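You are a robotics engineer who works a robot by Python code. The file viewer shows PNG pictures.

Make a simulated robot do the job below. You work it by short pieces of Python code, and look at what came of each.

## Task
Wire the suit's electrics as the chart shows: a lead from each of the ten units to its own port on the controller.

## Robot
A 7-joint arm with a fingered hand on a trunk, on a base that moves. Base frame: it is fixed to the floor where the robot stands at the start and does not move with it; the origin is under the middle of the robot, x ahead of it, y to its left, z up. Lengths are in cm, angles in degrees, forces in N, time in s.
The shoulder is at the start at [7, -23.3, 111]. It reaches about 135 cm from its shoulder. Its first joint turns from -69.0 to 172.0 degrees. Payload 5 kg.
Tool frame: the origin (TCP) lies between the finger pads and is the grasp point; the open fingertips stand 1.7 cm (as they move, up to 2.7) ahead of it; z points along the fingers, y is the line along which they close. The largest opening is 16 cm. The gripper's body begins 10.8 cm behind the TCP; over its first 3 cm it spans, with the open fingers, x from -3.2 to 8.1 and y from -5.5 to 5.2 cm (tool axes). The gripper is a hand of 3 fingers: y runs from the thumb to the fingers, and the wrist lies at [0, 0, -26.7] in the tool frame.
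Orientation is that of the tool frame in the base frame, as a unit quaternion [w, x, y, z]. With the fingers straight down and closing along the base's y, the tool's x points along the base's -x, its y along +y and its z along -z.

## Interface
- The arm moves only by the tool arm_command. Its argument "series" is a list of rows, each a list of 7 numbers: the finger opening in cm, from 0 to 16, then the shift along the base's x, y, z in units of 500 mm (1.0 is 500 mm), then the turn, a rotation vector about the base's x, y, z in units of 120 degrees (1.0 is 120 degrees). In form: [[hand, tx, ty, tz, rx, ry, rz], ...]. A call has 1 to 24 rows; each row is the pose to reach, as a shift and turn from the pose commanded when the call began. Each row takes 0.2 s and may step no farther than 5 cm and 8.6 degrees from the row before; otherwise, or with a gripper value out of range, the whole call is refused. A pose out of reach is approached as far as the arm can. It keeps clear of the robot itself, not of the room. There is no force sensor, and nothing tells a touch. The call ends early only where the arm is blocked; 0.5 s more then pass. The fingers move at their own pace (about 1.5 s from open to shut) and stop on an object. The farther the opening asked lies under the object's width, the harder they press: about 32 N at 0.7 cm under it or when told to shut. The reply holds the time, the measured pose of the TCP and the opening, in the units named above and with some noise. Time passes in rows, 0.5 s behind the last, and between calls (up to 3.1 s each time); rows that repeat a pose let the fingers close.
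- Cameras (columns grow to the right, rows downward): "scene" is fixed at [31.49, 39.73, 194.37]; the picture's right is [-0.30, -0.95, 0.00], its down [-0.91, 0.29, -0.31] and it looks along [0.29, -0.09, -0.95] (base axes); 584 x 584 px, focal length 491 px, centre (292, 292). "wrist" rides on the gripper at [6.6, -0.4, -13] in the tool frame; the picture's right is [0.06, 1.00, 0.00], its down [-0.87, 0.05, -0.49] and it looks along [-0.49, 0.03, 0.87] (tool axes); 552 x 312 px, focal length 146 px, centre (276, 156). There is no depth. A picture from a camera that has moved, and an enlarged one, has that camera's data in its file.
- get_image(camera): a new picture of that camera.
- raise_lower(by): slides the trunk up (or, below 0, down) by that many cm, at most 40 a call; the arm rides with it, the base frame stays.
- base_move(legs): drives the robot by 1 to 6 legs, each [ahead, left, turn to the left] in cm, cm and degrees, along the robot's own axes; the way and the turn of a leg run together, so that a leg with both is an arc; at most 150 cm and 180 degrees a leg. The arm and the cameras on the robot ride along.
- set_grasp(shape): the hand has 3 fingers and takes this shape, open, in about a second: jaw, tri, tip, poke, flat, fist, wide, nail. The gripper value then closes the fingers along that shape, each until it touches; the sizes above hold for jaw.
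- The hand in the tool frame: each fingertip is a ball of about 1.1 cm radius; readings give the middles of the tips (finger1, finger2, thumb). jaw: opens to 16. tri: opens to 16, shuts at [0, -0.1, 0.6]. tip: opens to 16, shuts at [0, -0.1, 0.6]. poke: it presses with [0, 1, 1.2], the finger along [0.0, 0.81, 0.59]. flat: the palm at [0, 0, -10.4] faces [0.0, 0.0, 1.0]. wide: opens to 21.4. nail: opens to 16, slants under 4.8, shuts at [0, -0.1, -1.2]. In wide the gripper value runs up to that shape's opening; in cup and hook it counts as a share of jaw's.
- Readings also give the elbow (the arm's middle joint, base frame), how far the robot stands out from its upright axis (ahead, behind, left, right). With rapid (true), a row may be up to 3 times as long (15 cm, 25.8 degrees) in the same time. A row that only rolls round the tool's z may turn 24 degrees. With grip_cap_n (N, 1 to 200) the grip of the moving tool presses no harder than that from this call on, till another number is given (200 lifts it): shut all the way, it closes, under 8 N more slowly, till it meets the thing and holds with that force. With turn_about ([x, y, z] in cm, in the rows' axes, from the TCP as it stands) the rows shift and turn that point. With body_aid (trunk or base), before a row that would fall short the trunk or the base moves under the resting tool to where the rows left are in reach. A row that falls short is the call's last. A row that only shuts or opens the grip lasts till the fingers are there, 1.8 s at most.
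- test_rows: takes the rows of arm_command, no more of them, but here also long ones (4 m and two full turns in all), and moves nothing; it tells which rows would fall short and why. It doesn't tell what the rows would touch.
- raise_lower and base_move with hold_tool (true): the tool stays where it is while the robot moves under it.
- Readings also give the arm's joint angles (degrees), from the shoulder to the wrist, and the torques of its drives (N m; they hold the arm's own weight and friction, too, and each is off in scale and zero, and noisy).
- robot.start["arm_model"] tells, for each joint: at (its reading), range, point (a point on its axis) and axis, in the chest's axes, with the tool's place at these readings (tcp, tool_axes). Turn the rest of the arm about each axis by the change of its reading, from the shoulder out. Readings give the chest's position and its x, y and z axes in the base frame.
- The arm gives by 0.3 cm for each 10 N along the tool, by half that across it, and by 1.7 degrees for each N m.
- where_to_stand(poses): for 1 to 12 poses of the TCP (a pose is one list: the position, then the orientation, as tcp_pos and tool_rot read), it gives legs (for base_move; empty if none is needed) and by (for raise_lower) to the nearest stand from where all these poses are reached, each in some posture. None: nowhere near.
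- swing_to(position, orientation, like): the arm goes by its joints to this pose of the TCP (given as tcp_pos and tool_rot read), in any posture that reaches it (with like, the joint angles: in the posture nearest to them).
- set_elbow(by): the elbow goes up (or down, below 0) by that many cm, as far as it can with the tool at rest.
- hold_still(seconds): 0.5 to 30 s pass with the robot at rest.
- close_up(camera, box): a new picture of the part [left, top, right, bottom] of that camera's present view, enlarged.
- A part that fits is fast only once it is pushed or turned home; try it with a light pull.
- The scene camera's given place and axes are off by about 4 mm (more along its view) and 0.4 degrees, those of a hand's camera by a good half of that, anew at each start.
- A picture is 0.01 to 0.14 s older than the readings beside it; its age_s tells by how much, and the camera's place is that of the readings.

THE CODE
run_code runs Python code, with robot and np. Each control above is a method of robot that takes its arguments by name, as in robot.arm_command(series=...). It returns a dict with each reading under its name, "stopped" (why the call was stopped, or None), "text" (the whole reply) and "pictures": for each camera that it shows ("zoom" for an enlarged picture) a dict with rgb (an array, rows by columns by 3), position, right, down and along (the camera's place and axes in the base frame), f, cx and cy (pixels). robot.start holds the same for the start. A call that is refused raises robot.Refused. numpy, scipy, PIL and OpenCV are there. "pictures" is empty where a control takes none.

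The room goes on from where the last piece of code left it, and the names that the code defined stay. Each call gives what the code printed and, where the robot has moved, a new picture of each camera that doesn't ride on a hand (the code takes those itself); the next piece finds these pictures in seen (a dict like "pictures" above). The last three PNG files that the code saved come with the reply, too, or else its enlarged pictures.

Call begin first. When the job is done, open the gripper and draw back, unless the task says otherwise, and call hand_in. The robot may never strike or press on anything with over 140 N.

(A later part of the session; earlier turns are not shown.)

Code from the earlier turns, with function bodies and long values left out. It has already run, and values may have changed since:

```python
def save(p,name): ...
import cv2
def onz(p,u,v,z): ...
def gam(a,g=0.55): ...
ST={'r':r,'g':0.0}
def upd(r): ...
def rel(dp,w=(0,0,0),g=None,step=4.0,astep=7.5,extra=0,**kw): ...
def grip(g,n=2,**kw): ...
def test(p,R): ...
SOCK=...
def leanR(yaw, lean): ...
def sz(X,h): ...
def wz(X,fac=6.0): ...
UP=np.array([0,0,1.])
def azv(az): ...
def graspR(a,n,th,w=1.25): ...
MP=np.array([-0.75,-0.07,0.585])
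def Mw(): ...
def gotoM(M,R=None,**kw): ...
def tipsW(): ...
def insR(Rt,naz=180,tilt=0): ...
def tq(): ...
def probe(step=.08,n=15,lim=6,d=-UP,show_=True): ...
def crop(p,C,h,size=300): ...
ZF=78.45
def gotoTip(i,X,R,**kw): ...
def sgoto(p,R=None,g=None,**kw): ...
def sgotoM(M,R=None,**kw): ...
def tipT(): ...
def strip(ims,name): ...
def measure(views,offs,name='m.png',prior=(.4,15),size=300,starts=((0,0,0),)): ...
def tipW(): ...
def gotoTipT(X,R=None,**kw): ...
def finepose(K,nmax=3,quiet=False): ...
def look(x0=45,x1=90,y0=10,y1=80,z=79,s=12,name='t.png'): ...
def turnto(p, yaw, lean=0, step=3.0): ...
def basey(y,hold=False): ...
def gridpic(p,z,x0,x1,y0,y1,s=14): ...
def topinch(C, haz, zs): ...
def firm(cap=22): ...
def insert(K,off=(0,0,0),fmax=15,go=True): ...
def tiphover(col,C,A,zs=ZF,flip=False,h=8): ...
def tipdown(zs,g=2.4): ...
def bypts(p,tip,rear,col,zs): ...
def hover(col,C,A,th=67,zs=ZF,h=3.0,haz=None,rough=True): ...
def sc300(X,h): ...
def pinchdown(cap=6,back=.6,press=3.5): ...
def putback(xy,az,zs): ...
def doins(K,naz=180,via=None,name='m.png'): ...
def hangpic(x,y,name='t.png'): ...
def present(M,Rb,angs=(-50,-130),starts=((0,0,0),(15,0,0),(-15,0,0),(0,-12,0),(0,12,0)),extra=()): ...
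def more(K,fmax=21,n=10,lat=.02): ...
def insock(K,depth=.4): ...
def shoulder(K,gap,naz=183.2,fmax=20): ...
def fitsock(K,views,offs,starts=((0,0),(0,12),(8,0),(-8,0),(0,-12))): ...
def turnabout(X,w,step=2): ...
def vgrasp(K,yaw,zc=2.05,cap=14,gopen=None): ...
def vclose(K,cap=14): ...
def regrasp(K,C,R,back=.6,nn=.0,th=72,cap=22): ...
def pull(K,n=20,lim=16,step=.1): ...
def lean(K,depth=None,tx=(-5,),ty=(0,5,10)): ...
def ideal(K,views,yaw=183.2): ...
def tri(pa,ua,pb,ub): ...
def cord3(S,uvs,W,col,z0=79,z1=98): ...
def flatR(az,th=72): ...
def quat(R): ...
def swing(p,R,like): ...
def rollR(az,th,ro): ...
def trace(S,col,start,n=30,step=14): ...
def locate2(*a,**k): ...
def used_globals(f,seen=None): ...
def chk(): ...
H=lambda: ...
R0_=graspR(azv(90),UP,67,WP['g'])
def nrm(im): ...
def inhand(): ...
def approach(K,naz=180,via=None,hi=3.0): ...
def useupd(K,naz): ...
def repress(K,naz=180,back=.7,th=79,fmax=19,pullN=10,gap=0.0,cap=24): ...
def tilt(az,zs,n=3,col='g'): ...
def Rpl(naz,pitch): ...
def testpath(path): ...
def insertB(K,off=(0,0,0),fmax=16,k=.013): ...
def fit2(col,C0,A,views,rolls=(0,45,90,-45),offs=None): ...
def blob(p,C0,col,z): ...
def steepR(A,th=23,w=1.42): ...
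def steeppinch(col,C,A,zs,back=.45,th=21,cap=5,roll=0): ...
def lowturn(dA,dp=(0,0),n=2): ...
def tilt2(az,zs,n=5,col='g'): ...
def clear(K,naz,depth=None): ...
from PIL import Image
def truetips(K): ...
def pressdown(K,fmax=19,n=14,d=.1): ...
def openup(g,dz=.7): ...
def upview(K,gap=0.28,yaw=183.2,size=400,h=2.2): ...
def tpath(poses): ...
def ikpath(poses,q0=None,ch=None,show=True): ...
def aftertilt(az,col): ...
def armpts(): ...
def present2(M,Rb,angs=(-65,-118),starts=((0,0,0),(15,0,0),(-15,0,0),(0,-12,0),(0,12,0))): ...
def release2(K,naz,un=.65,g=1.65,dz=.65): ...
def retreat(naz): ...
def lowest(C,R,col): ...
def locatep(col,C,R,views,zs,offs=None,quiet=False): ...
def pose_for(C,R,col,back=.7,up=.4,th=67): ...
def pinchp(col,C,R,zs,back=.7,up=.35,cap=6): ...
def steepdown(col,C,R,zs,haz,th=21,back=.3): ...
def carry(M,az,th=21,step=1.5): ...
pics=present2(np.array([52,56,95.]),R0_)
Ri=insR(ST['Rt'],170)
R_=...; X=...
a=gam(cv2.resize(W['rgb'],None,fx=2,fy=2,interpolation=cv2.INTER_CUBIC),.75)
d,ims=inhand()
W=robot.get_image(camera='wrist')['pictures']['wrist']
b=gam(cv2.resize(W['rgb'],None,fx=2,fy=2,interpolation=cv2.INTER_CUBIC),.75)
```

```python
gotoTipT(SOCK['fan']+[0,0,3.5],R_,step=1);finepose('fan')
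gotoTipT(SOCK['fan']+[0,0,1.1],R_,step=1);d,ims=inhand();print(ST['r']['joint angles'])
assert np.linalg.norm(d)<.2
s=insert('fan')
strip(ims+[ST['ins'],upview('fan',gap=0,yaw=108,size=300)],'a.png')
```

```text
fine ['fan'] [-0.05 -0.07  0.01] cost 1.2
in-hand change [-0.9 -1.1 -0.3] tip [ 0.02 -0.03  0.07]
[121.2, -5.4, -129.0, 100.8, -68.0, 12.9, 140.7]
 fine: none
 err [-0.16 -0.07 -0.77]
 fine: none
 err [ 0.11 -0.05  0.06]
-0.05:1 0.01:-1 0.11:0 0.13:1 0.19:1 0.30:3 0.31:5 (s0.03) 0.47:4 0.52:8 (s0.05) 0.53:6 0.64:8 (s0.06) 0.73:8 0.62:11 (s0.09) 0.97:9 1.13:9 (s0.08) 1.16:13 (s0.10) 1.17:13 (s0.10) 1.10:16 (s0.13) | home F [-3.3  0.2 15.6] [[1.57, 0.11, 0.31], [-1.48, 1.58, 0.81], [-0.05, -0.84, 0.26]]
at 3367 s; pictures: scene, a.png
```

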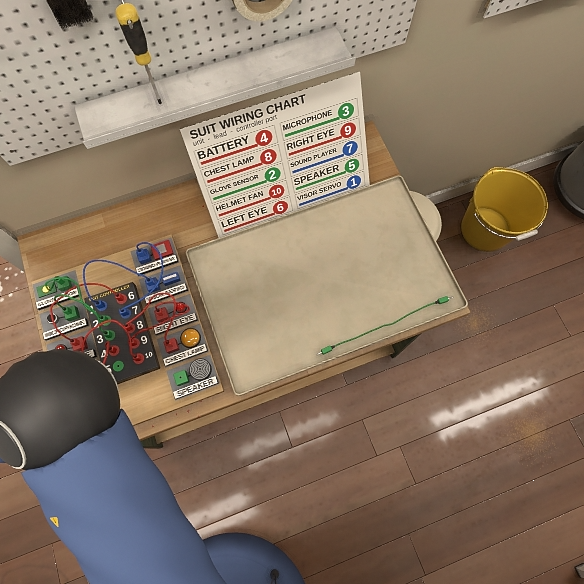

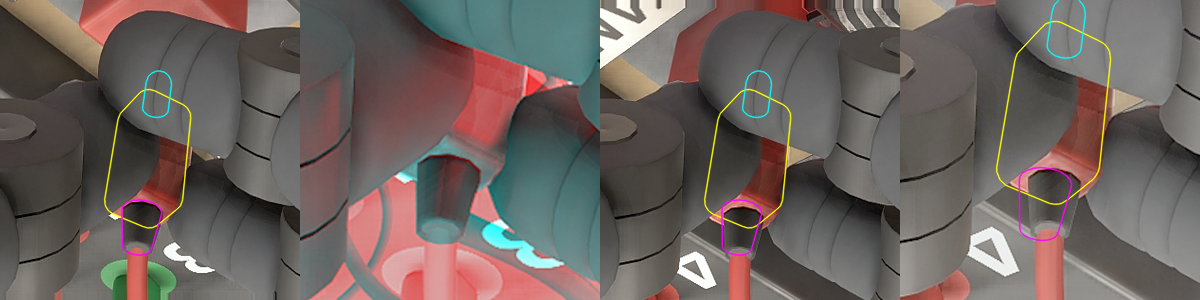

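```python
ims=release2('fan',108,dz=.8);strip(ims,'a.png')
n=azv(108);rel(n*1.5+UP*1.2,step=.7);rel(n*2.5+UP*3,step=1);w=wz(SOCK['fan']+[0,0,1.5],5);iv=ideal('fan',[w],yaw=108)
rel(n*1+UP*13,g=3,step=2)
sgoto([50,72,106],leanR(150,20));sgoto([46,62,102],leanR(180,20),g=9);W1=wz([60,72,88],1.7)
sgoto([52,45,102],leanR(180,15),g=3);basey(45);sgoto([60,5,102],leanR(180,20))
S1=sz(np.array([61,72,85.]),16);save(S1,'b.png');strip([np.vstack([gam(W1['rgb'],.75),np.zeros((88,552,3),np.uint8)])]+iv,'c.png')
```

```text
unloaded [-1.3 -0.5  1.4] open [0.3 0.7 0.8]
seat fan gap 0.06 +- 0.03 xy [0.03 0.03] tilt [-0.7 -0.7]
at 3381 s; pictures: scene, a.png, b.png, c.png
```

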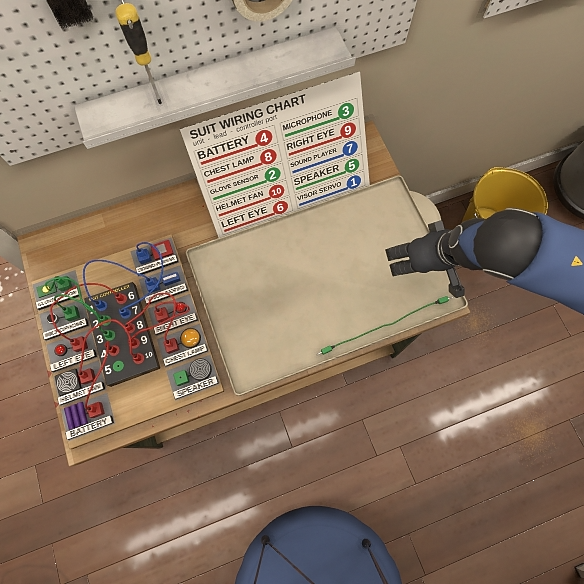

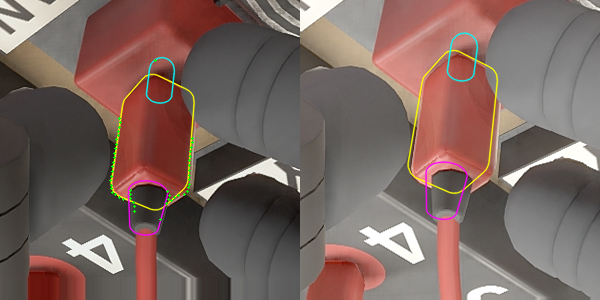

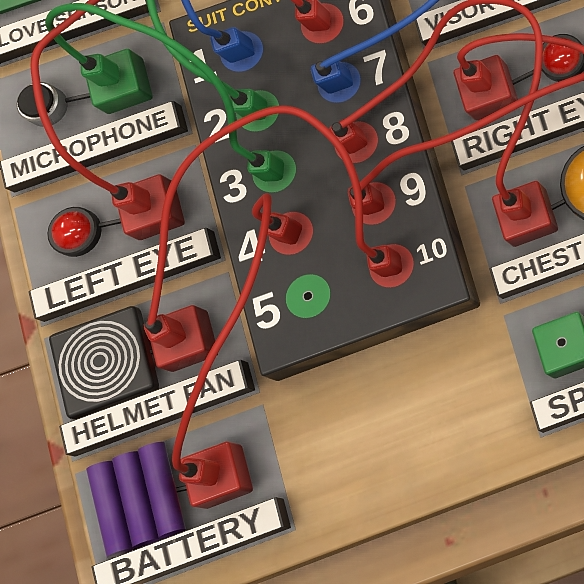

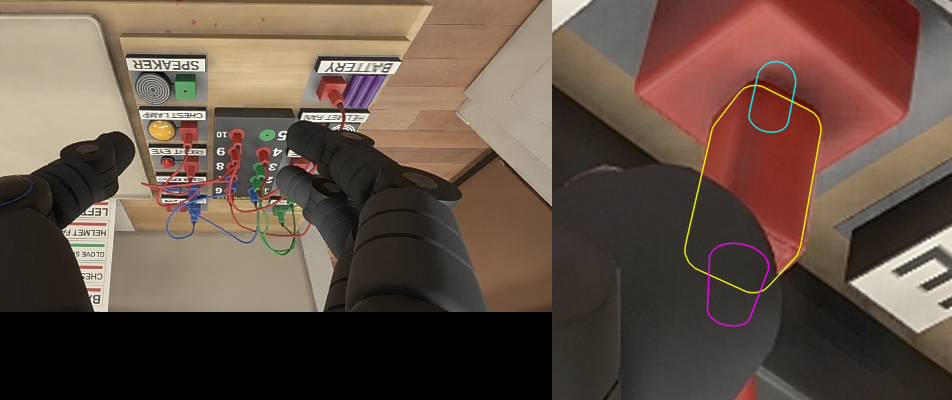

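```python
CG,AG=locate2('g',[50.6,25.3,79.1],98)
CG,AG=tiphover('g',CG,AG,zs=ZF,flip=True,h=7)
w=wz(CG,3.2);Image.fromarray(np.hstack([gridpic(w,79.7,45,55,19,31,s=45),cv2.resize(ST['loc'],(450,450))])).save('a.png');print(ST['r']['joint angles'])
```

```text
plug g [50.64 25.04 79.1 ] az 97.7 roll -1 err 0.018
plug g [50.68 25.1  79.13] az 97.7 roll -4 err 0.021
[119.8, 37.1, -126.7, 120.5, -63.6, 11.1, -19.1]
at 3387 s; pictures: scene, a.png
```

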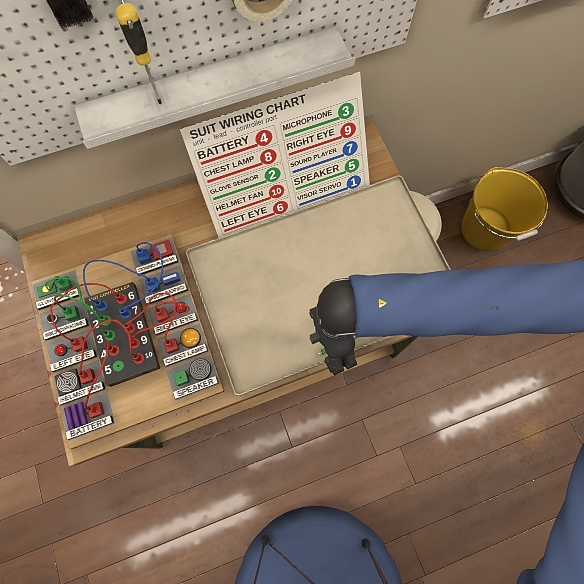

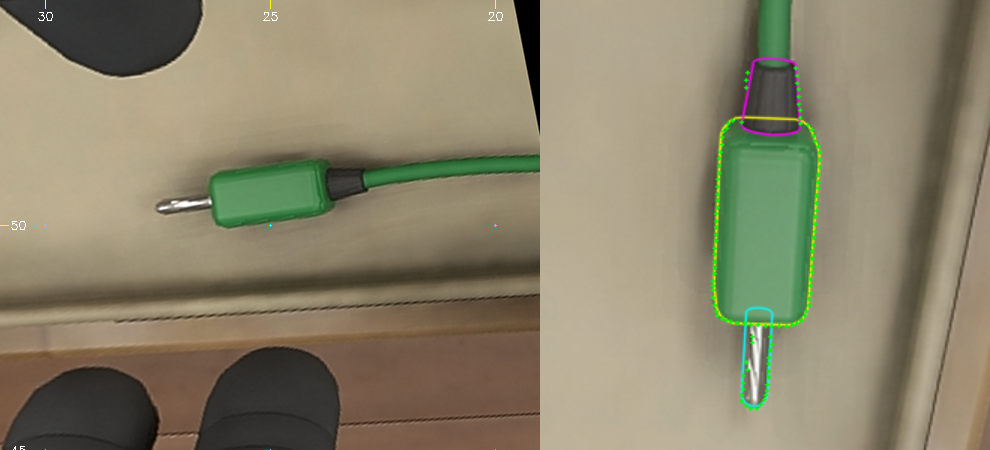

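```python
Rg=leanR(277.7,0);grip(6,2)
gotoTip(1,[49.72,22.5,83],Rg,step=2);gotoTip(1,[49.72,22.5,80.6],Rg,step=.8);print(tipsW().round(2).tolist())
o=probe(.1,12,2.5,show_=False);print(o[-3:],tipsW().round(2).tolist());X=tipsW()[1]+[1,0,0];a=gam(crop(wz(X,3),X,6,400)['rgb'],.7)
assert tipsW()[1,2]<80.15
rel([0,0,.12]);rel([2.5,1.0,0],step=.5);rel([3,2.5,0],step=.5);X=tipsW()[1]+[1,0,0];b=gam(crop(wz(X,3),X,6,400)['rgb'],.7)
rel([-.5,0,0]);rel([0,0,6],step=1.5);X=X+[-1,2,-1];c=gam(crop(wz(X,3),X,6,400)['rgb'],.7)
strip([a,b,c],'a.png')
turnto([60,8,100],180);look(44,66,10,40,z=79.1,s=20,name='b.png')
```

```text
[[50.12, 19.4, 80.67], [49.64, 22.47, 80.59], [58.02, 22.04, 80.74]]
[(79.98, 0.4), (79.8, 2.1), (79.85, 5.0)] [[50.26, 19.49, 79.84], [49.92, 22.56, 79.82], [58.16, 22.12, 79.9]]
at 3405 s; pictures: scene, a.png, b.png
```

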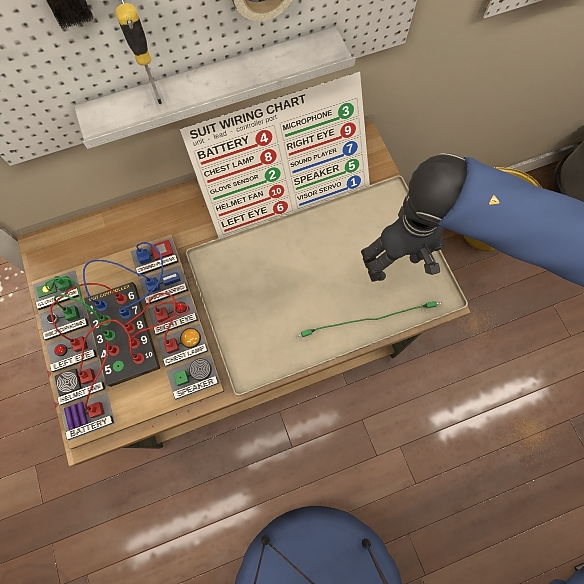

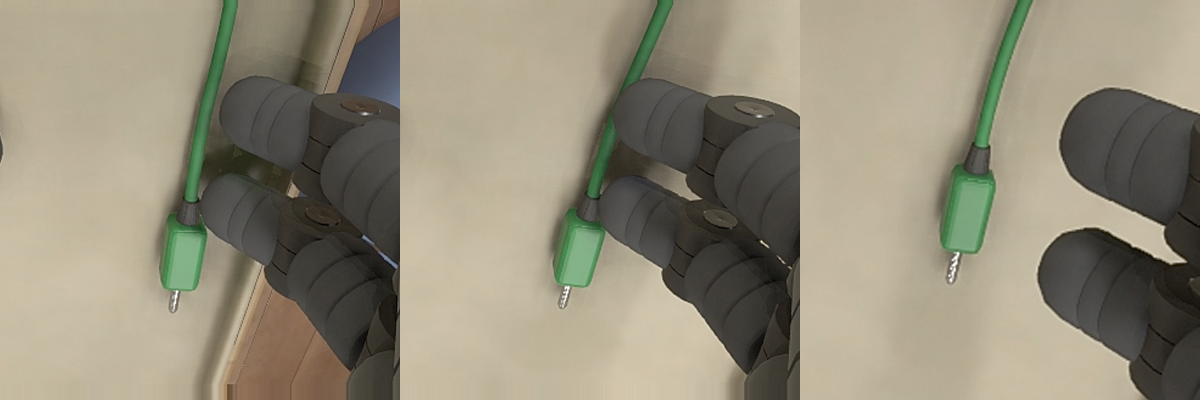

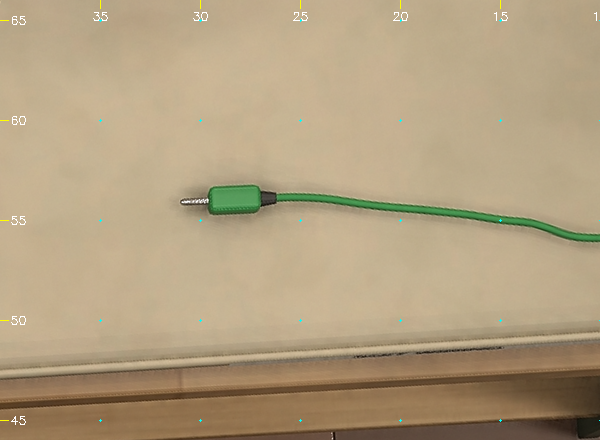

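```python
CG,AG=locate2('g',[56.1,28.3,79.1],93)
basey(38);topinch(CG,AG,ZF);print(ST['r']['joint angles'],armpts()[3:].round(0).tolist())
C,A=hover('g',CG,AG,zs=ZF,rough=False,haz=AG+4);print(armpts()[3:].round(0).tolist())
pinchdown(back=.55);a=H();firm();b=H();rel([1,1,7]);
strip([ST['pre'],a,b,H()],'a.png')
```

```text
plug g [56.   28.28 79.1 ] az 92.3 roll -1 err 0.016
[87.1, 62.1, -100.7, 111.9, -20.9, 33.0, 128.6] [[21.0, -33.0, 116.0], [50.0, -4.0, 107.0], [55.0, 3.0, 102.0], [55.0, 8.0, 100.0]]
plug g [56.09 28.24 79.08] az 92.5 roll 1 err 0.027
[[24.0, -31.0, 114.0], [53.0, -3.0, 101.0], [57.0, 3.0, 95.0], [57.0, 8.0, 93.0]]
corr [0.   0.04] floor [(79.65, 3.2), (79.58, 5.6)] M [56.14 27.58 79.55] now [56.15 27.6  79.55] tips z [79.53 79.67] [[1.5, 0.82, 0.5], [-1.53, 1.58, 0.74], [-0.05, -1.27, 0.49]]
held [[1.5, 0.43, 0.44], [-1.45, 1.58, 0.67], [-0.03, -1.12, 0.38]]
at 3425 s; pictures: scene, a.png
```

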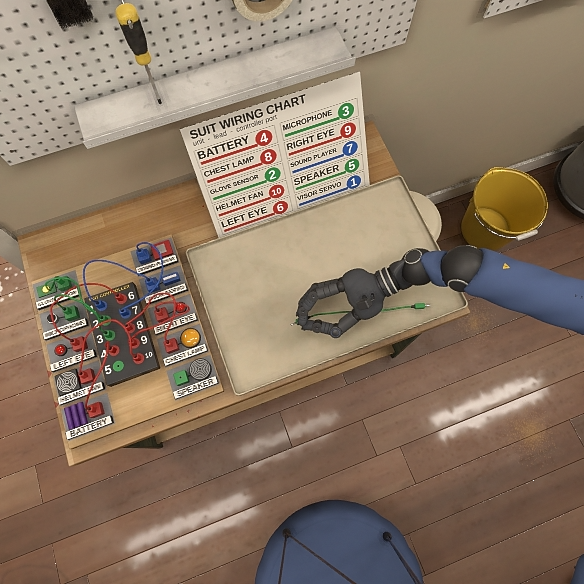

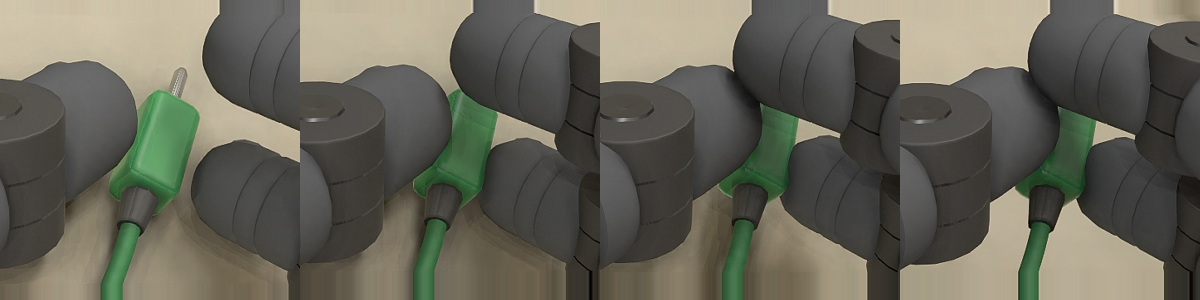

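```python
rel([4,8,6],step=2)
pics=present2(np.array([62,41,95.]),R0_)
strip(pics,'a.png')
for nz in (160,180,200):print(nz,{k:v for k,v in clear('spk',nz).items() if v[0]<5})
Ri=insR(ST['Rt'],180)
gotoTipT(np.array([58,46,90.]),Ri,step=2,astep=6);gotoTipT(np.array([54.2,54,85.]),Ri,step=1.5);gotoTipT(SOCK['spk']+[0,0,2.5],Ri,step=1.2);finepose('spk')
gotoTipT(SOCK['spk']+[0,0,1.1],Ri,step=1)
d,ims=inhand();print(ST['r']['joint angles'])
W=robot.get_image(camera='wrist')['pictures']['wrist']
strip([gam(cv2.resize(W['rgb'],None,fx=2,fy=2,interpolation=cv2.INTER_CUBIC),.75)],'b.png');strip(ims,'c.png')
```

```text
arm z [112.3 101.6 100.   99.1]
 arm z [105.5  88.9  89.9  90.9]
tip [0.03 0.59 3.77] moved [-0.06  0.13  0.05] axis [0.38 0.14 0.92] turn [ 8. -0.  1.] offs [ 0.02  0.08 -0.05 -0.06  0.01  0.  ] sd [0.03 0.02 0.03 2.2  0.36 0.57] 
 in plug frame (a,b,n): G [0.1  1.33 2.28] F [-0.53 -1.4   0.61] T [-0.61  1.6   0.4 ]
160 {}
180 {}
200 {}
 fine: none
in-hand change [1.8 2.  2. ] tip [-0.02  0.15 -0.13]
[111.6, 0.7, -113.1, 111.0, -63.8, -11.5, 75.1]
at 3442 s; pictures: scene, a.png, b.png, c.png
```

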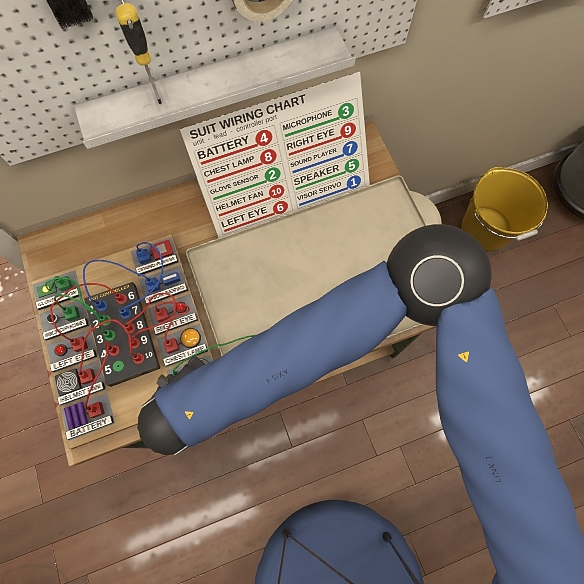

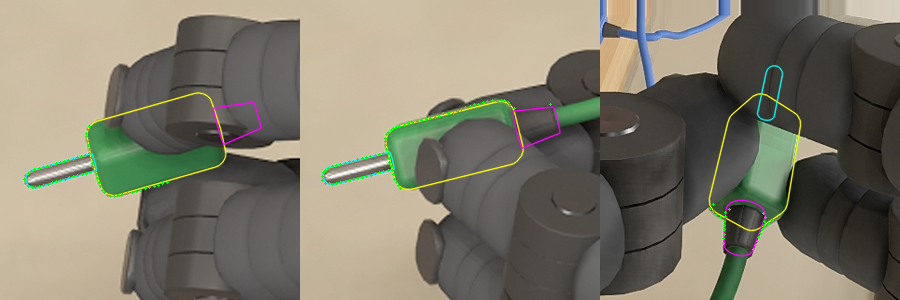

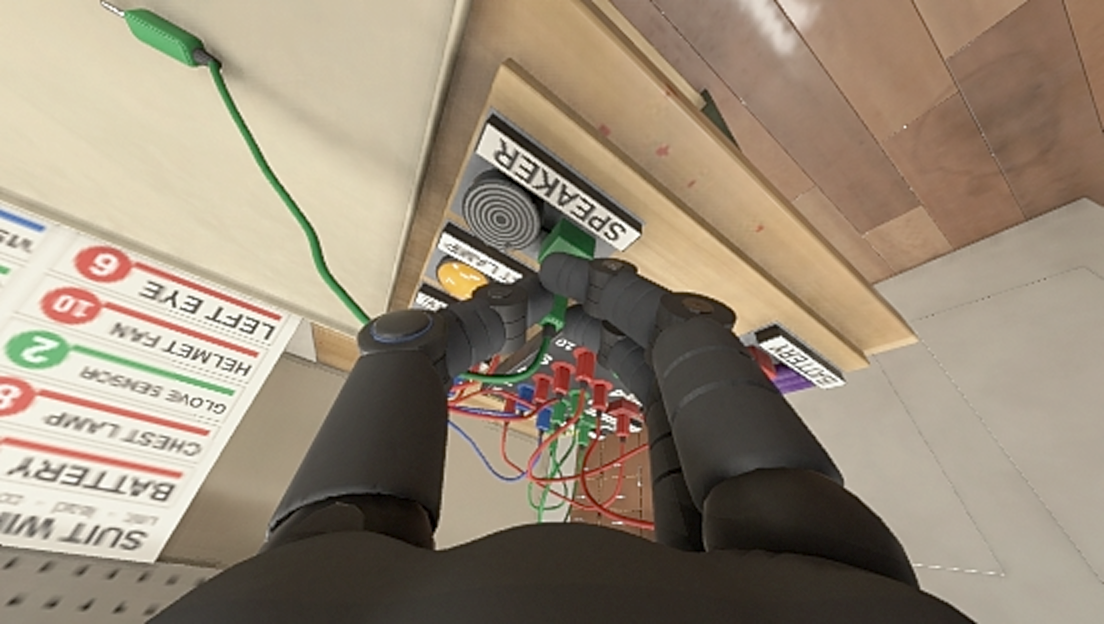

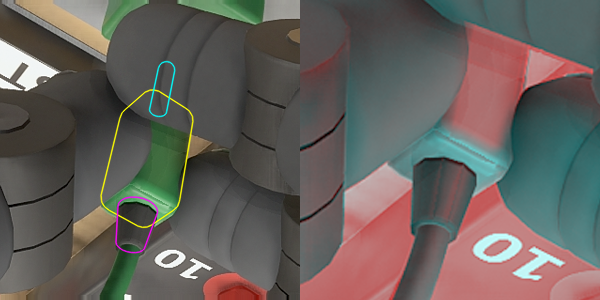

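```python
def sight(K,Ri,hs=(4.5,4.8,4.2,4.5)):
    E=[]
    for h in hs:
        gotoTipT(SOCK[K]+[0,0,h],Ri,step=1.2);Pa,Ra=finepose(K);E.append(Pa+Ra@tipT()-tipW())
    E=np.array(E);print(E.round(2).tolist());return E.mean(0)
e=sight('spk',Ri)
gotoTipT(SOCK['spk']+[0,0,1.1],Ri,step=1)
s=insert('spk',off=-e*[1,1,0])
strip([ST['ins'],upview('spk',gap=0,yaw=180,size=300)],'a.png')
```

```text
fine ['spk'] [0.03 0.02 0.02] cost 0.2
 fine ['spk'] [-0.01  0.   -0.  ] cost 0.0
 fine ['spk'] [0.   0.04 0.02] cost 0.3
 fine ['spk'] [0.02 0.08 0.04] cost 1.2
[[0.04, 0.1, 0.1], [-0.08, 0.11, 0.0], [0.07, -0.03, -0.02], [-0.0, 0.07, 0.06]]
 fine: none
 err [ 0.12 -0.11 -0.72]
 fine: none
 err [-0.06 -0.02 -0.12]
-0.18:2 -0.08:1 -0.09:2 0.14:2 0.30:1 (s-0.02) 0.48:1 0.49:3 (s-0.01) 0.59:5 0.62:5 (s0.02) 0.67:4 0.72:4 (s0.04) 0.96:4 1.01:6 (s0.05) 1.07:7 1.12:8 (s0.06) 1.17:11 (s0.07) 1.26:12 (s0.09) 1.51:8 1.56:10 (s0.08) 1.68:10 (s0.06) 1.69:13 (s0.11) 1.72:14 (s0.12) 1.65:17 (s0.17) | home F [-1.1  0.5 17.3] [[1.51, 0.1, 0.28], [-1.48, 1.59, 0.72], [-0.06, -0.81, 0.44]]
at 3460 s; pictures: scene, a.png
```

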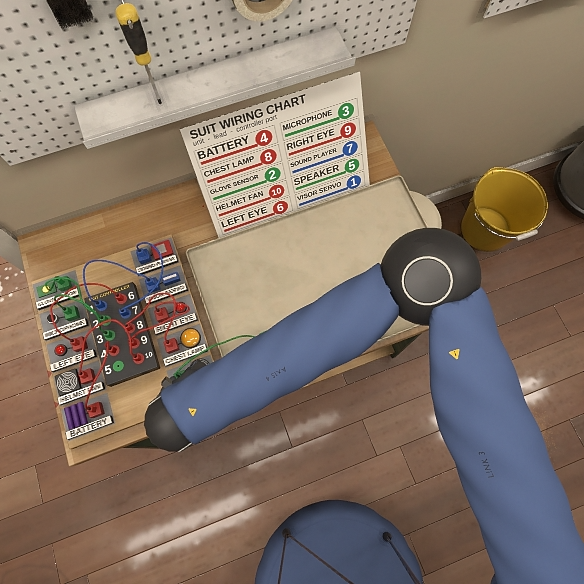

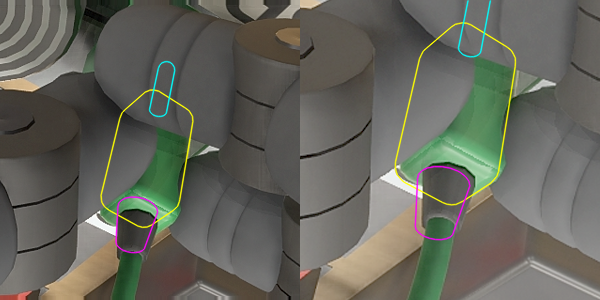

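```python
ims=release2('spk',180,un=.7,dz=.8);strip(ims,'a.png')
retreat(180)
sgoto([48,45,102],leanR(180,20));sgoto([60,5,102],leanR(180,20),g=3)
s=sz(np.array([57,50,81.]),18);S1=s
save(s,'b.png')
```

```text
unloaded [0.6 2.3 0.8] open [ 0.6  0.5 -1.3]
seat spk gap 0.00 +- 0.03 xy [ 0.01 -0.01] tilt [-0.1  0. ]
at 3470 s; pictures: scene, a.png, b.png
```

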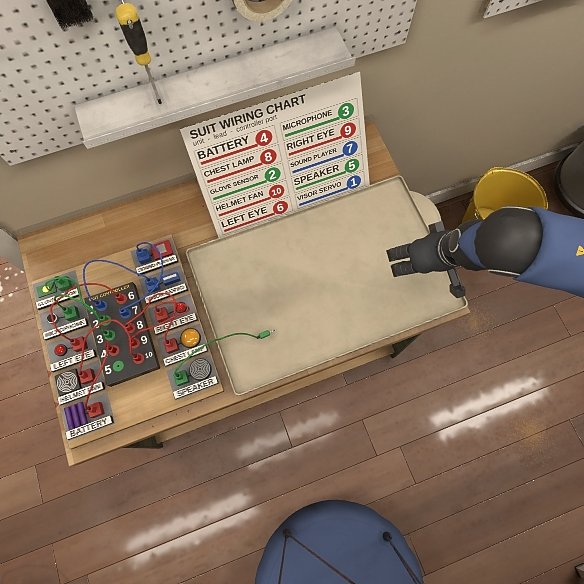

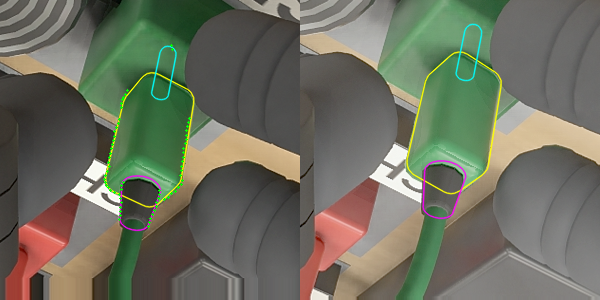

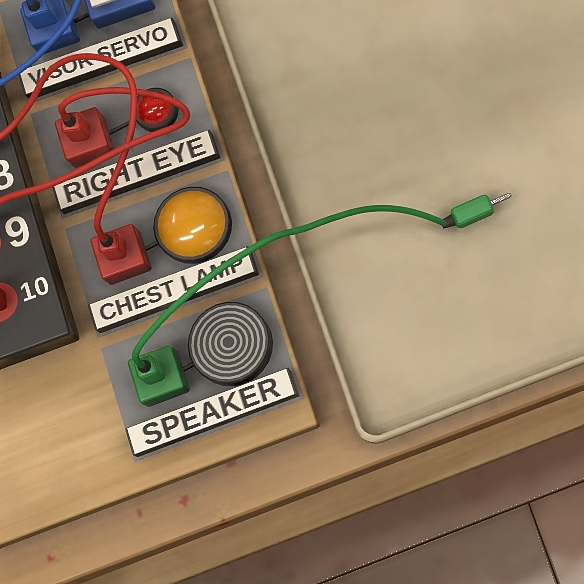

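```python
CY,AY=locate2('g',onz(S1,473,210,79.1),277)
basey(44)
Rs=graspR(azv(AY),UP,21,1.42);M=np.r_[(CY-.45*azv(AY))[:2],ZF+1.65]
grip(2.6,1)
sgotoM(M+[0,-5,16],leanR(215,0));sgotoM(M+[0,-2,10],Rs);gotoM(M+[0,-.5,5],Rs,step=2)
w=wz(CY,4);CY,AY=locate2('g',CY,AY,ZF,p=w,rough=True);print(ST['r']['joint angles']);a=ST['loc']
ims=steeppinch('g',CY,AY,ZF,back=.55,th=21,cap=4)
strip([a,ST['loc']]+ims,'a.png')
```

```text
plug g [58.66 37.95 79.1 ] az -83.3 roll 2 err 0.011
plug g [58.58 37.98 79.11] az -83.2 roll -3 err 0.039
[118.5, 4.0, -132.3, 99.9, -69.6, 21.5, -36.2]
plug g [58.71 37.94 79.08] az -82.7 roll -0 err 0.017
[(80.03, 1.4), (80.02, 4.5)] [(79.86, 2.9)] [[1.39, 0.9, 0.48], [-1.6, 1.41, 0.65], [0.03, -1.31, 0.4]] [1.37 1.59]
at 3490 s; pictures: scene, a.png
```

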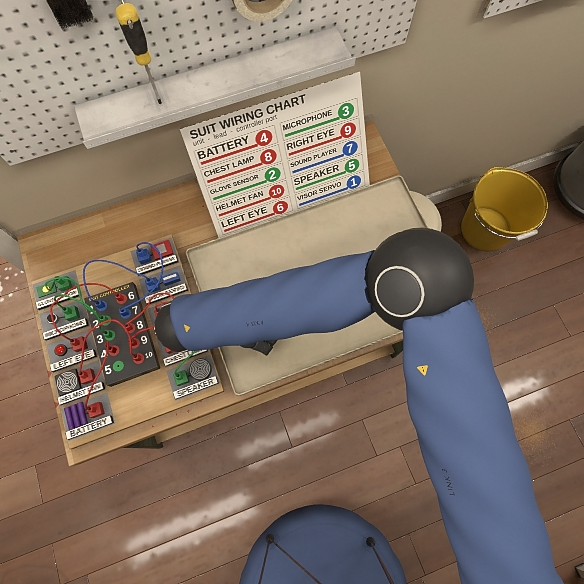

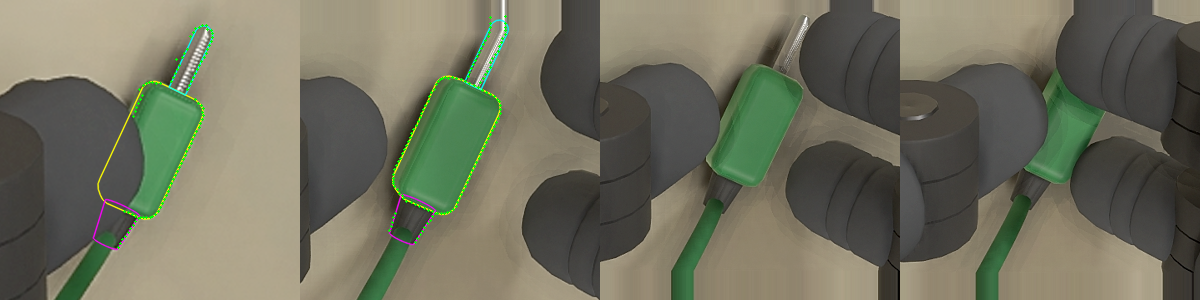

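```python
ims=lowturn(-75,(-.5,1.6),n=3)+lowturn(-75,(-1.2,2.0),n=3)
print(ST['r']['joint angles'])
strip(ims[1::2]+[gam(crop(wz(Mw(),2.5),Mw(),8,300)['rgb'],.75)],'a.png')
```

```text
[(79.82, 2.0)] [[-1.51, 1.4, 0.59], [0.04, -1.31, 0.5]] [58.42 38.89 79.89]
[(79.83, 4.1)] [[-1.51, 1.4, 0.59], [0.03, -1.37, 0.35]] [58.38 39.53 79.96]
[(79.88, 2.1)] [[-1.51, 1.4, 0.59], [0.02, -1.39, 0.45]] [58.18 39.92 79.96]
[(79.73, 2.8)] [[-1.51, 1.4, 0.59], [-0.08, -1.28, 0.47]] [57.63 40.67 79.79]
[(79.7, 3.8)] [[-1.51, 1.39, 0.75], [0.0, -1.39, 0.34]] [57.14 41.16 79.75]
[(79.8, 2.2)] [[-1.51, 1.39, 0.75], [0.0, -1.39, 0.34]] [56.8  41.98 79.85]
[95.8, 31.4, -104.7, 102.0, -63.0, 18.1, 101.4]
at 3514 s; pictures: scene, a.png
```

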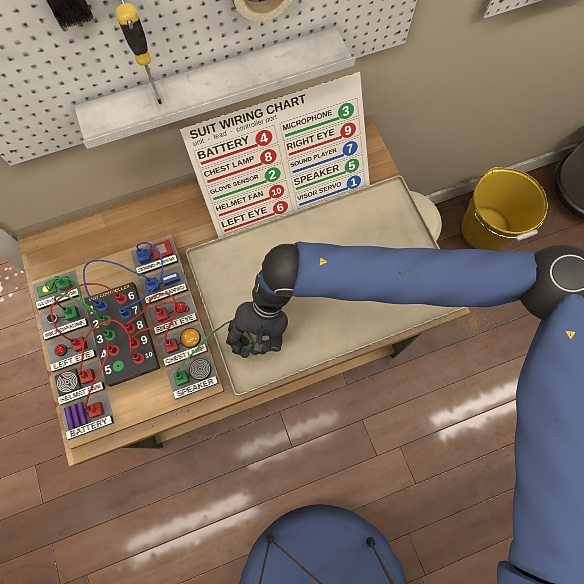

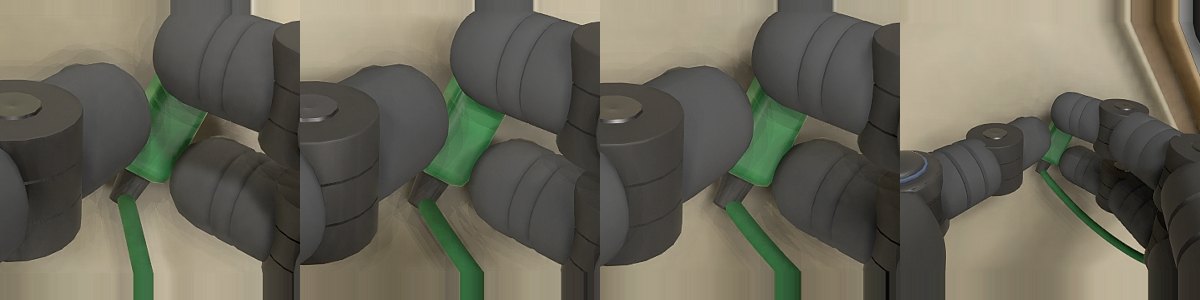

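```python
ims=tilt2(125,ZF,n=5,col='g')
print(ST['r']['joint angles'],armpts()[3:].round(0).tolist())
assert not ST['r'].get('stopped') and tipsW()[1:,2].mean()-ZF<1.3
a=aftertilt(125,'g');rel([-1,2,6],step=1.5);b=H()
strip(ims[3:]+[a,b],'a.png')
```

```text
every row is in reach
fingertips at the last pose, as now bent (base frame): [[5
0 [(79.81, 1.0), (79.8, 5.5)] [1.25 1.55] [[-1.51, 1.39, 0.75], [0.0, -1.39, 0.34]]
1 [(79.76, 2.0), (79.75, 3.0)] [1.34 1.5 ] [[-1.52, 1.4, 0.57], [0.0, -1.39, 0.34]]
2 [(79.69, 3.7)] [1.36 1.44] [[-1.51, 1.56, 0.51], [0.0, -1.39, 0.34]]
3 [(79.69, 3.8)] [1.23 1.41] [[-1.53, 1.53, 0.68], [0.0, -1.39, 0.34]]
4 [(79.4, 1.2), (79.4, 3.2)] [0.95 1.11] [[-1.53, 1.56, 0.65], [0.0, -1.39, 0.34]]
[78.4, 37.4, -96.8, 84.3, -51.0, 55.9, 89.4] [[38.0, -11.0, 111.0], [68.0, 17.0, 100.0], [70.0, 21.0, 91.0], [67.0, 25.0, 89.0]]
held [[1.44, 0.14, 0.25], [-1.5, 1.53, 0.71], [-0.05, -1.0, 0.3]]
at 3533 s; pictures: scene, a.png
```

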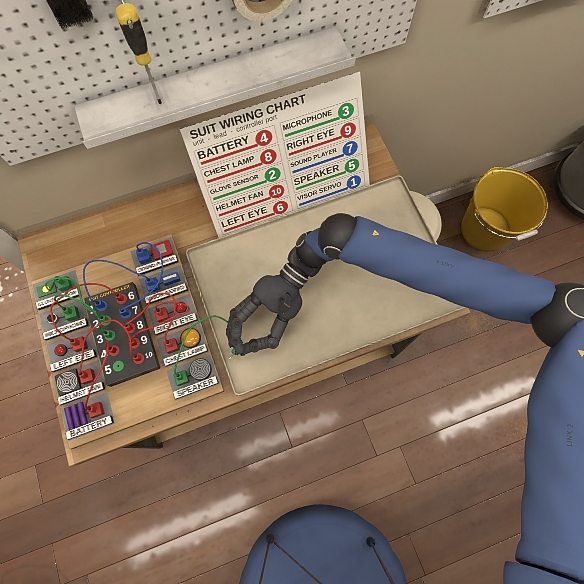

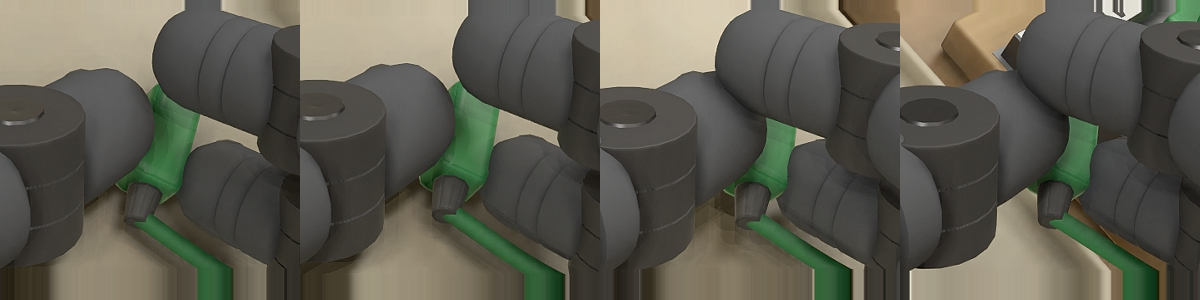

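```python
sgotoM([55,45,92],graspR(azv(100),UP,67,1.42),step=2,astep=6)
pics=present2(np.array([55,46,95.]),R0_)
strip(pics,'a.png');print(ST['r']['joint angles'])
for nz in (140,150,160,170,180,195,210):print(nz,{k:v for k,v in clear('5',nz).items() if v[0]<3})
```

```text
arm z [103.9 101.3 100.   99.1]
 arm z [97.4 88.6 89.5 90.6]
tip [0.32 0.58 3.84] moved [0.2  0.19 0.07] axis [0.42 0.11 0.9 ] turn [ 2. -3.  3.] offs [ 0.    0.03 -0.02 -0.02  0.    0.  ] sd [0.04 0.03 0.04 2.64 0.31 0.64] 
 in plug frame (a,b,n): G [-0.12  1.25  2.21] F [-0.66 -1.39  0.33] T [-0.83  1.6   0.51]
[59.0, 57.0, -78.2, 127.0, -6.5, -5.6, 65.2]
140 {'4': (np.float64(1.41), 7), 'fan': (np.float64(2.25), 6), '10': (np.float64(2.06), 9)}
150 {'4': (np.float64(1.65), 7), 'fan': (np.float64(2.4), 6), '10': (np.float64(1.66), 9)}
160 {'4': (np.float64(1.93), 7), 'fan': (np.float64(2.53), 5), '10': (np.float64(1.24), 9)}
170 {'4': (np.float64(2.23), 7), 'fan': (np.float64(2.64), 5), '10': (np.float64(0.89), 9)}
180 {'4': (np.float64(2.47), 4), 'fan': (np.float64(2.91), 5), '10': (np.float64(0.48), 9)}
195 {'4': (np.float64(2.41), 11), '10': (np.float64(-0.12), 9), '9': (np.float64(2.41), 9)}
210 {'4': (np.float64(2.03), 8), '10': (np.float64(-0.07), 9), '9': (np.float64(1.79), 10)}
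at 3543 s; pictures: scene, a.png
```

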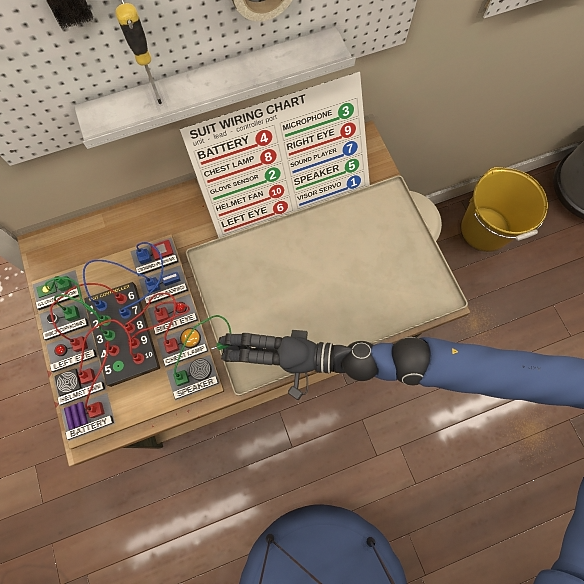

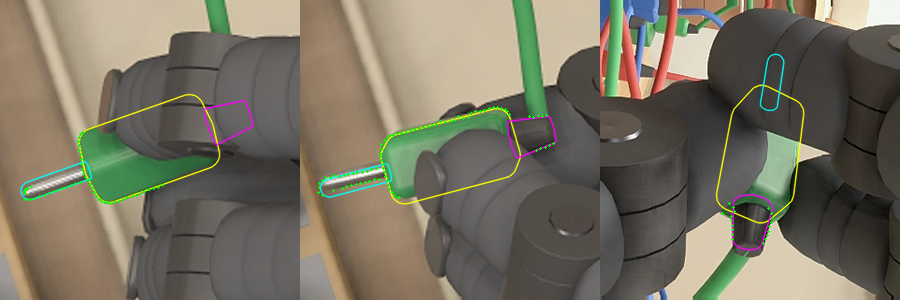

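```python
pics=present2(np.array([54,49,95.]),R0_,starts=((0,0,0),(10,0,0),(-10,0,0),(0,-4,0),(0,4,0)))
pics2=measure(ST['views'],[.08,.08,.015],name=None,size=400)
strip(pics2,'a.png');print(ST['r']['fingertips'])
```

```text
arm z [102.7 100.4  99.4  98.5]
 arm z [96.2 88.9 90.  91. ]
tip [0.34 0.56 3.82] moved [ 0.02 -0.02 -0.03] axis [0.43 0.11 0.9 ] turn [-5. -0.  0.] offs [-0.01  0.04 -0.02 -0.01  0.    0.  ] sd [0.04 0.03 0.04 2.8  0.35 0.67] 
 in plug frame (a,b,n): G [-0.09  1.02  2.32] F [-0.78 -1.4   0.17] T [-0.8   1.53  0.66]
tip [0.3  0.57 3.79] moved [-0.03  0.01 -0.02] axis [0.43 0.11 0.9 ] turn [ 3. -0. -0.] offs [-0.04  0.07 -0.04  0.01  0.    0.  ] sd [0.05 0.03 0.05 2.7  0.33 0.69] 
 in plug frame (a,b,n): G [-0.05  1.14  2.28] F [-0.75 -1.38  0.25] T [-0.76  1.58  0.6 ]
[[1.44, 0.14, 0.25], [-1.51, 1.56, 0.71], [-0.05, -1.0, 0.3]]
at 3548 s; pictures: scene, a.png
```

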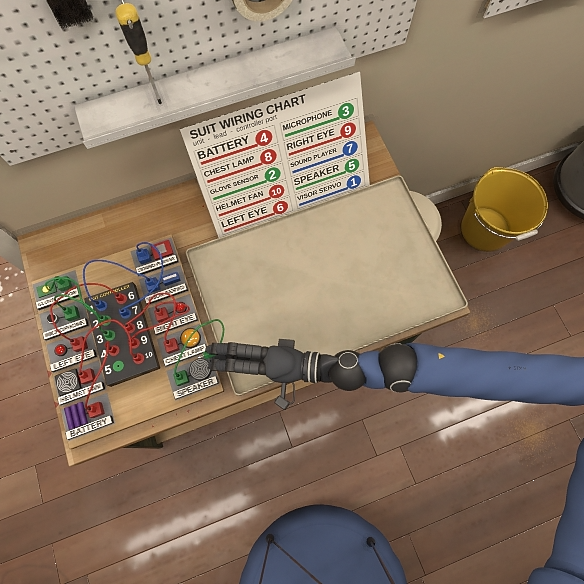

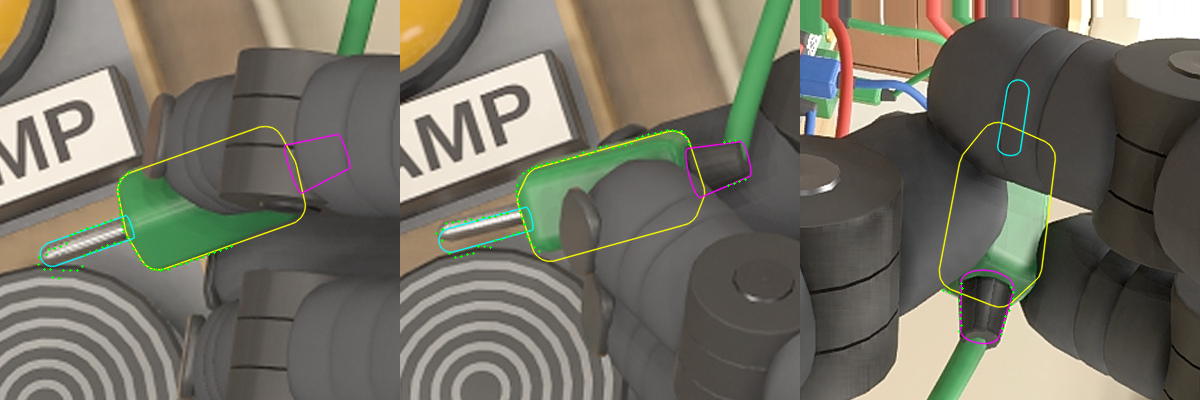

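```python
pics=present2(np.array([57,43.3,94.6]),R0_,angs=(-65,-90,-118),starts=((0,0,0),(12,0,0),(-12,0,0),(25,0,0),(-25,0,0)))
pics2=measure(ST['views'],[.06,.06,.06,.015],name=None,size=400)
Image.fromarray(np.vstack([np.hstack(pics2[:2]),np.hstack(pics2[2:])])).save('a.png');print(ST['r']['fingertips'])
```

```text
arm z [104.5 101.1  99.6  98.7]
 arm z [101.7  95.   94.8  94.8]
 arm z [98.9 88.9 89.6 90.6]
tip [0.22 0.45 3.84] moved [-0.08 -0.13  0.05] axis [0.41 0.08 0.91] turn [10.  2.  1.] offs [ 0.01 -0.01 -0.04  0.04 -0.01 -0.   -0.    0.  ] sd [0.03 0.02 0.03 1.86 0.24 0.5 ] 
 in plug frame (a,b,n): G [0.02 1.54 2.1 ] F [-0.78 -1.31  0.53] T [-0.75  1.66  0.36]
tip [0.22 0.43 3.84] moved [ 0.   -0.01 -0.  ] axis [0.41 0.08 0.91] turn [3. 0. 0.] offs [ 0.   -0.01 -0.05  0.04 -0.01  0.01 -0.    0.  ] sd [0.03 0.02 0.03 1.55 0.24 0.5 ] 
 in plug frame (a,b,n): G [0.03 1.63 2.03] F [-0.77 -1.3   0.6 ] T [-0.74  1.66  0.28]
[[1.5, 0.12, 0.35], [-1.51, 1.56, 0.71], [-0.05, -1.0, 0.3]]
at 3554 s; pictures: scene, a.png
```

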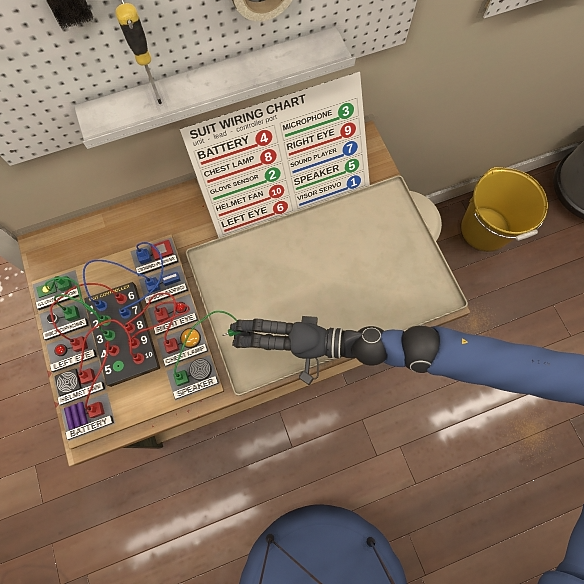

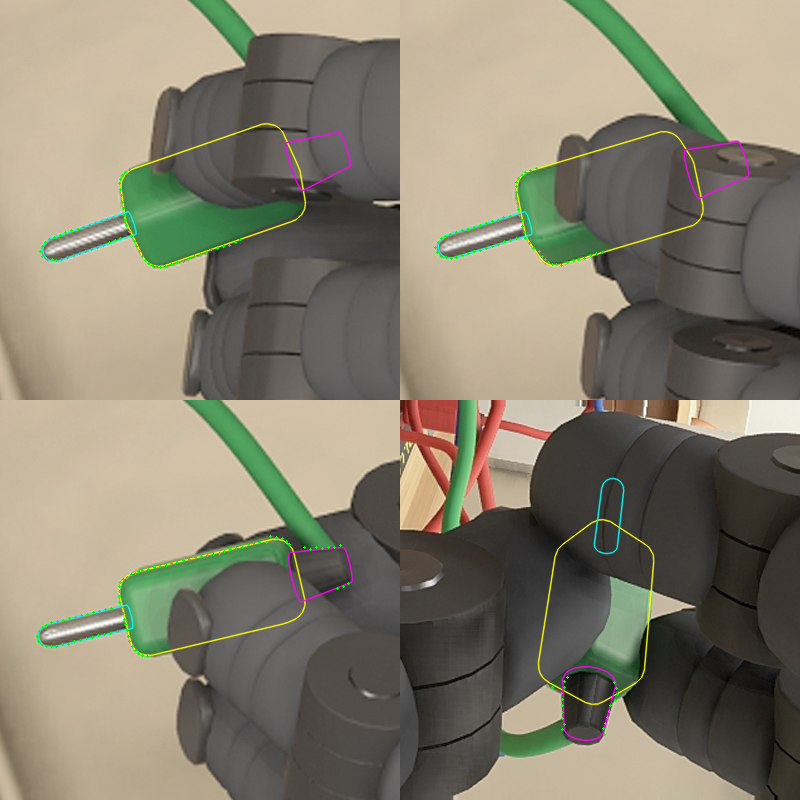

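```python
for nz in (130,140,150,160,170,180):print(nz,{k:v for k,v in clear('5',nz).items() if v[0]<3})
NZ=150
Ri=insR(ST['Rt'],NZ);X=np.array([52,50,93.])
print(test(X-Ri@tipT(),Ri)[:30])
gotoTipT(X,Ri,step=2,astep=6);basey(60,hold=True);print(ST['r']['joint angles'],ST['r']['stopped'])
gotoTipT(np.array([49,59,91.]),Ri,step=1.5);gotoTipT(np.array([51,66,86.]),Ri,step=1.5)
d,ims=inhand();print(ST['r']['joint angles'])
W=robot.get_image(camera='wrist')['pictures']['wrist']
strip([gam(cv2.resize(W['rgb'],None,fx=2,fy=2,interpolation=cv2.INTER_CUBIC),.75)],'b.png');strip(ims,'a.png');save(sz(np.array([59,66,85.]),15),'c.png')
```

```text
130 {'4': (np.float64(1.46), 7), 'fan': (np.float64(2.39), 6), '10': (np.float64(1.99), 9)}
140 {'4': (np.float64(1.71), 7), 'fan': (np.float64(2.5), 5), '10': (np.float64(1.58), 9)}
150 {'4': (np.float64(1.99), 7), 'fan': (np.float64(2.63), 5), '10': (np.float64(1.18), 9)}
160 {'4': (np.float64(2.27), 4), 'fan': (np.float64(2.74), 5), '10': (np.float64(0.83), 9)}
170 {'4': (np.float64(2.5), 4), '10': (np.float64(0.4), 10), '9': (np.float64(2.96), 9)}
180 {'4': (np.float64(2.6), 11), '10': (np.float64(-0.02), 9), '9': (np.float64(2.53), 9)}
every row is in reach
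fingerti
[120.1, 30.3, -111.5, 133.2, -74.3, -9.2, 92.8] None
in-hand change [0.4 0.6 1.3] tip [ 0.02  0.09 -0.03]
[117.2, 8.3, -115.3, 124.5, -69.1, -11.3, 106.1]
at 3566 s; pictures: scene, b.png, a.png, c.png
```

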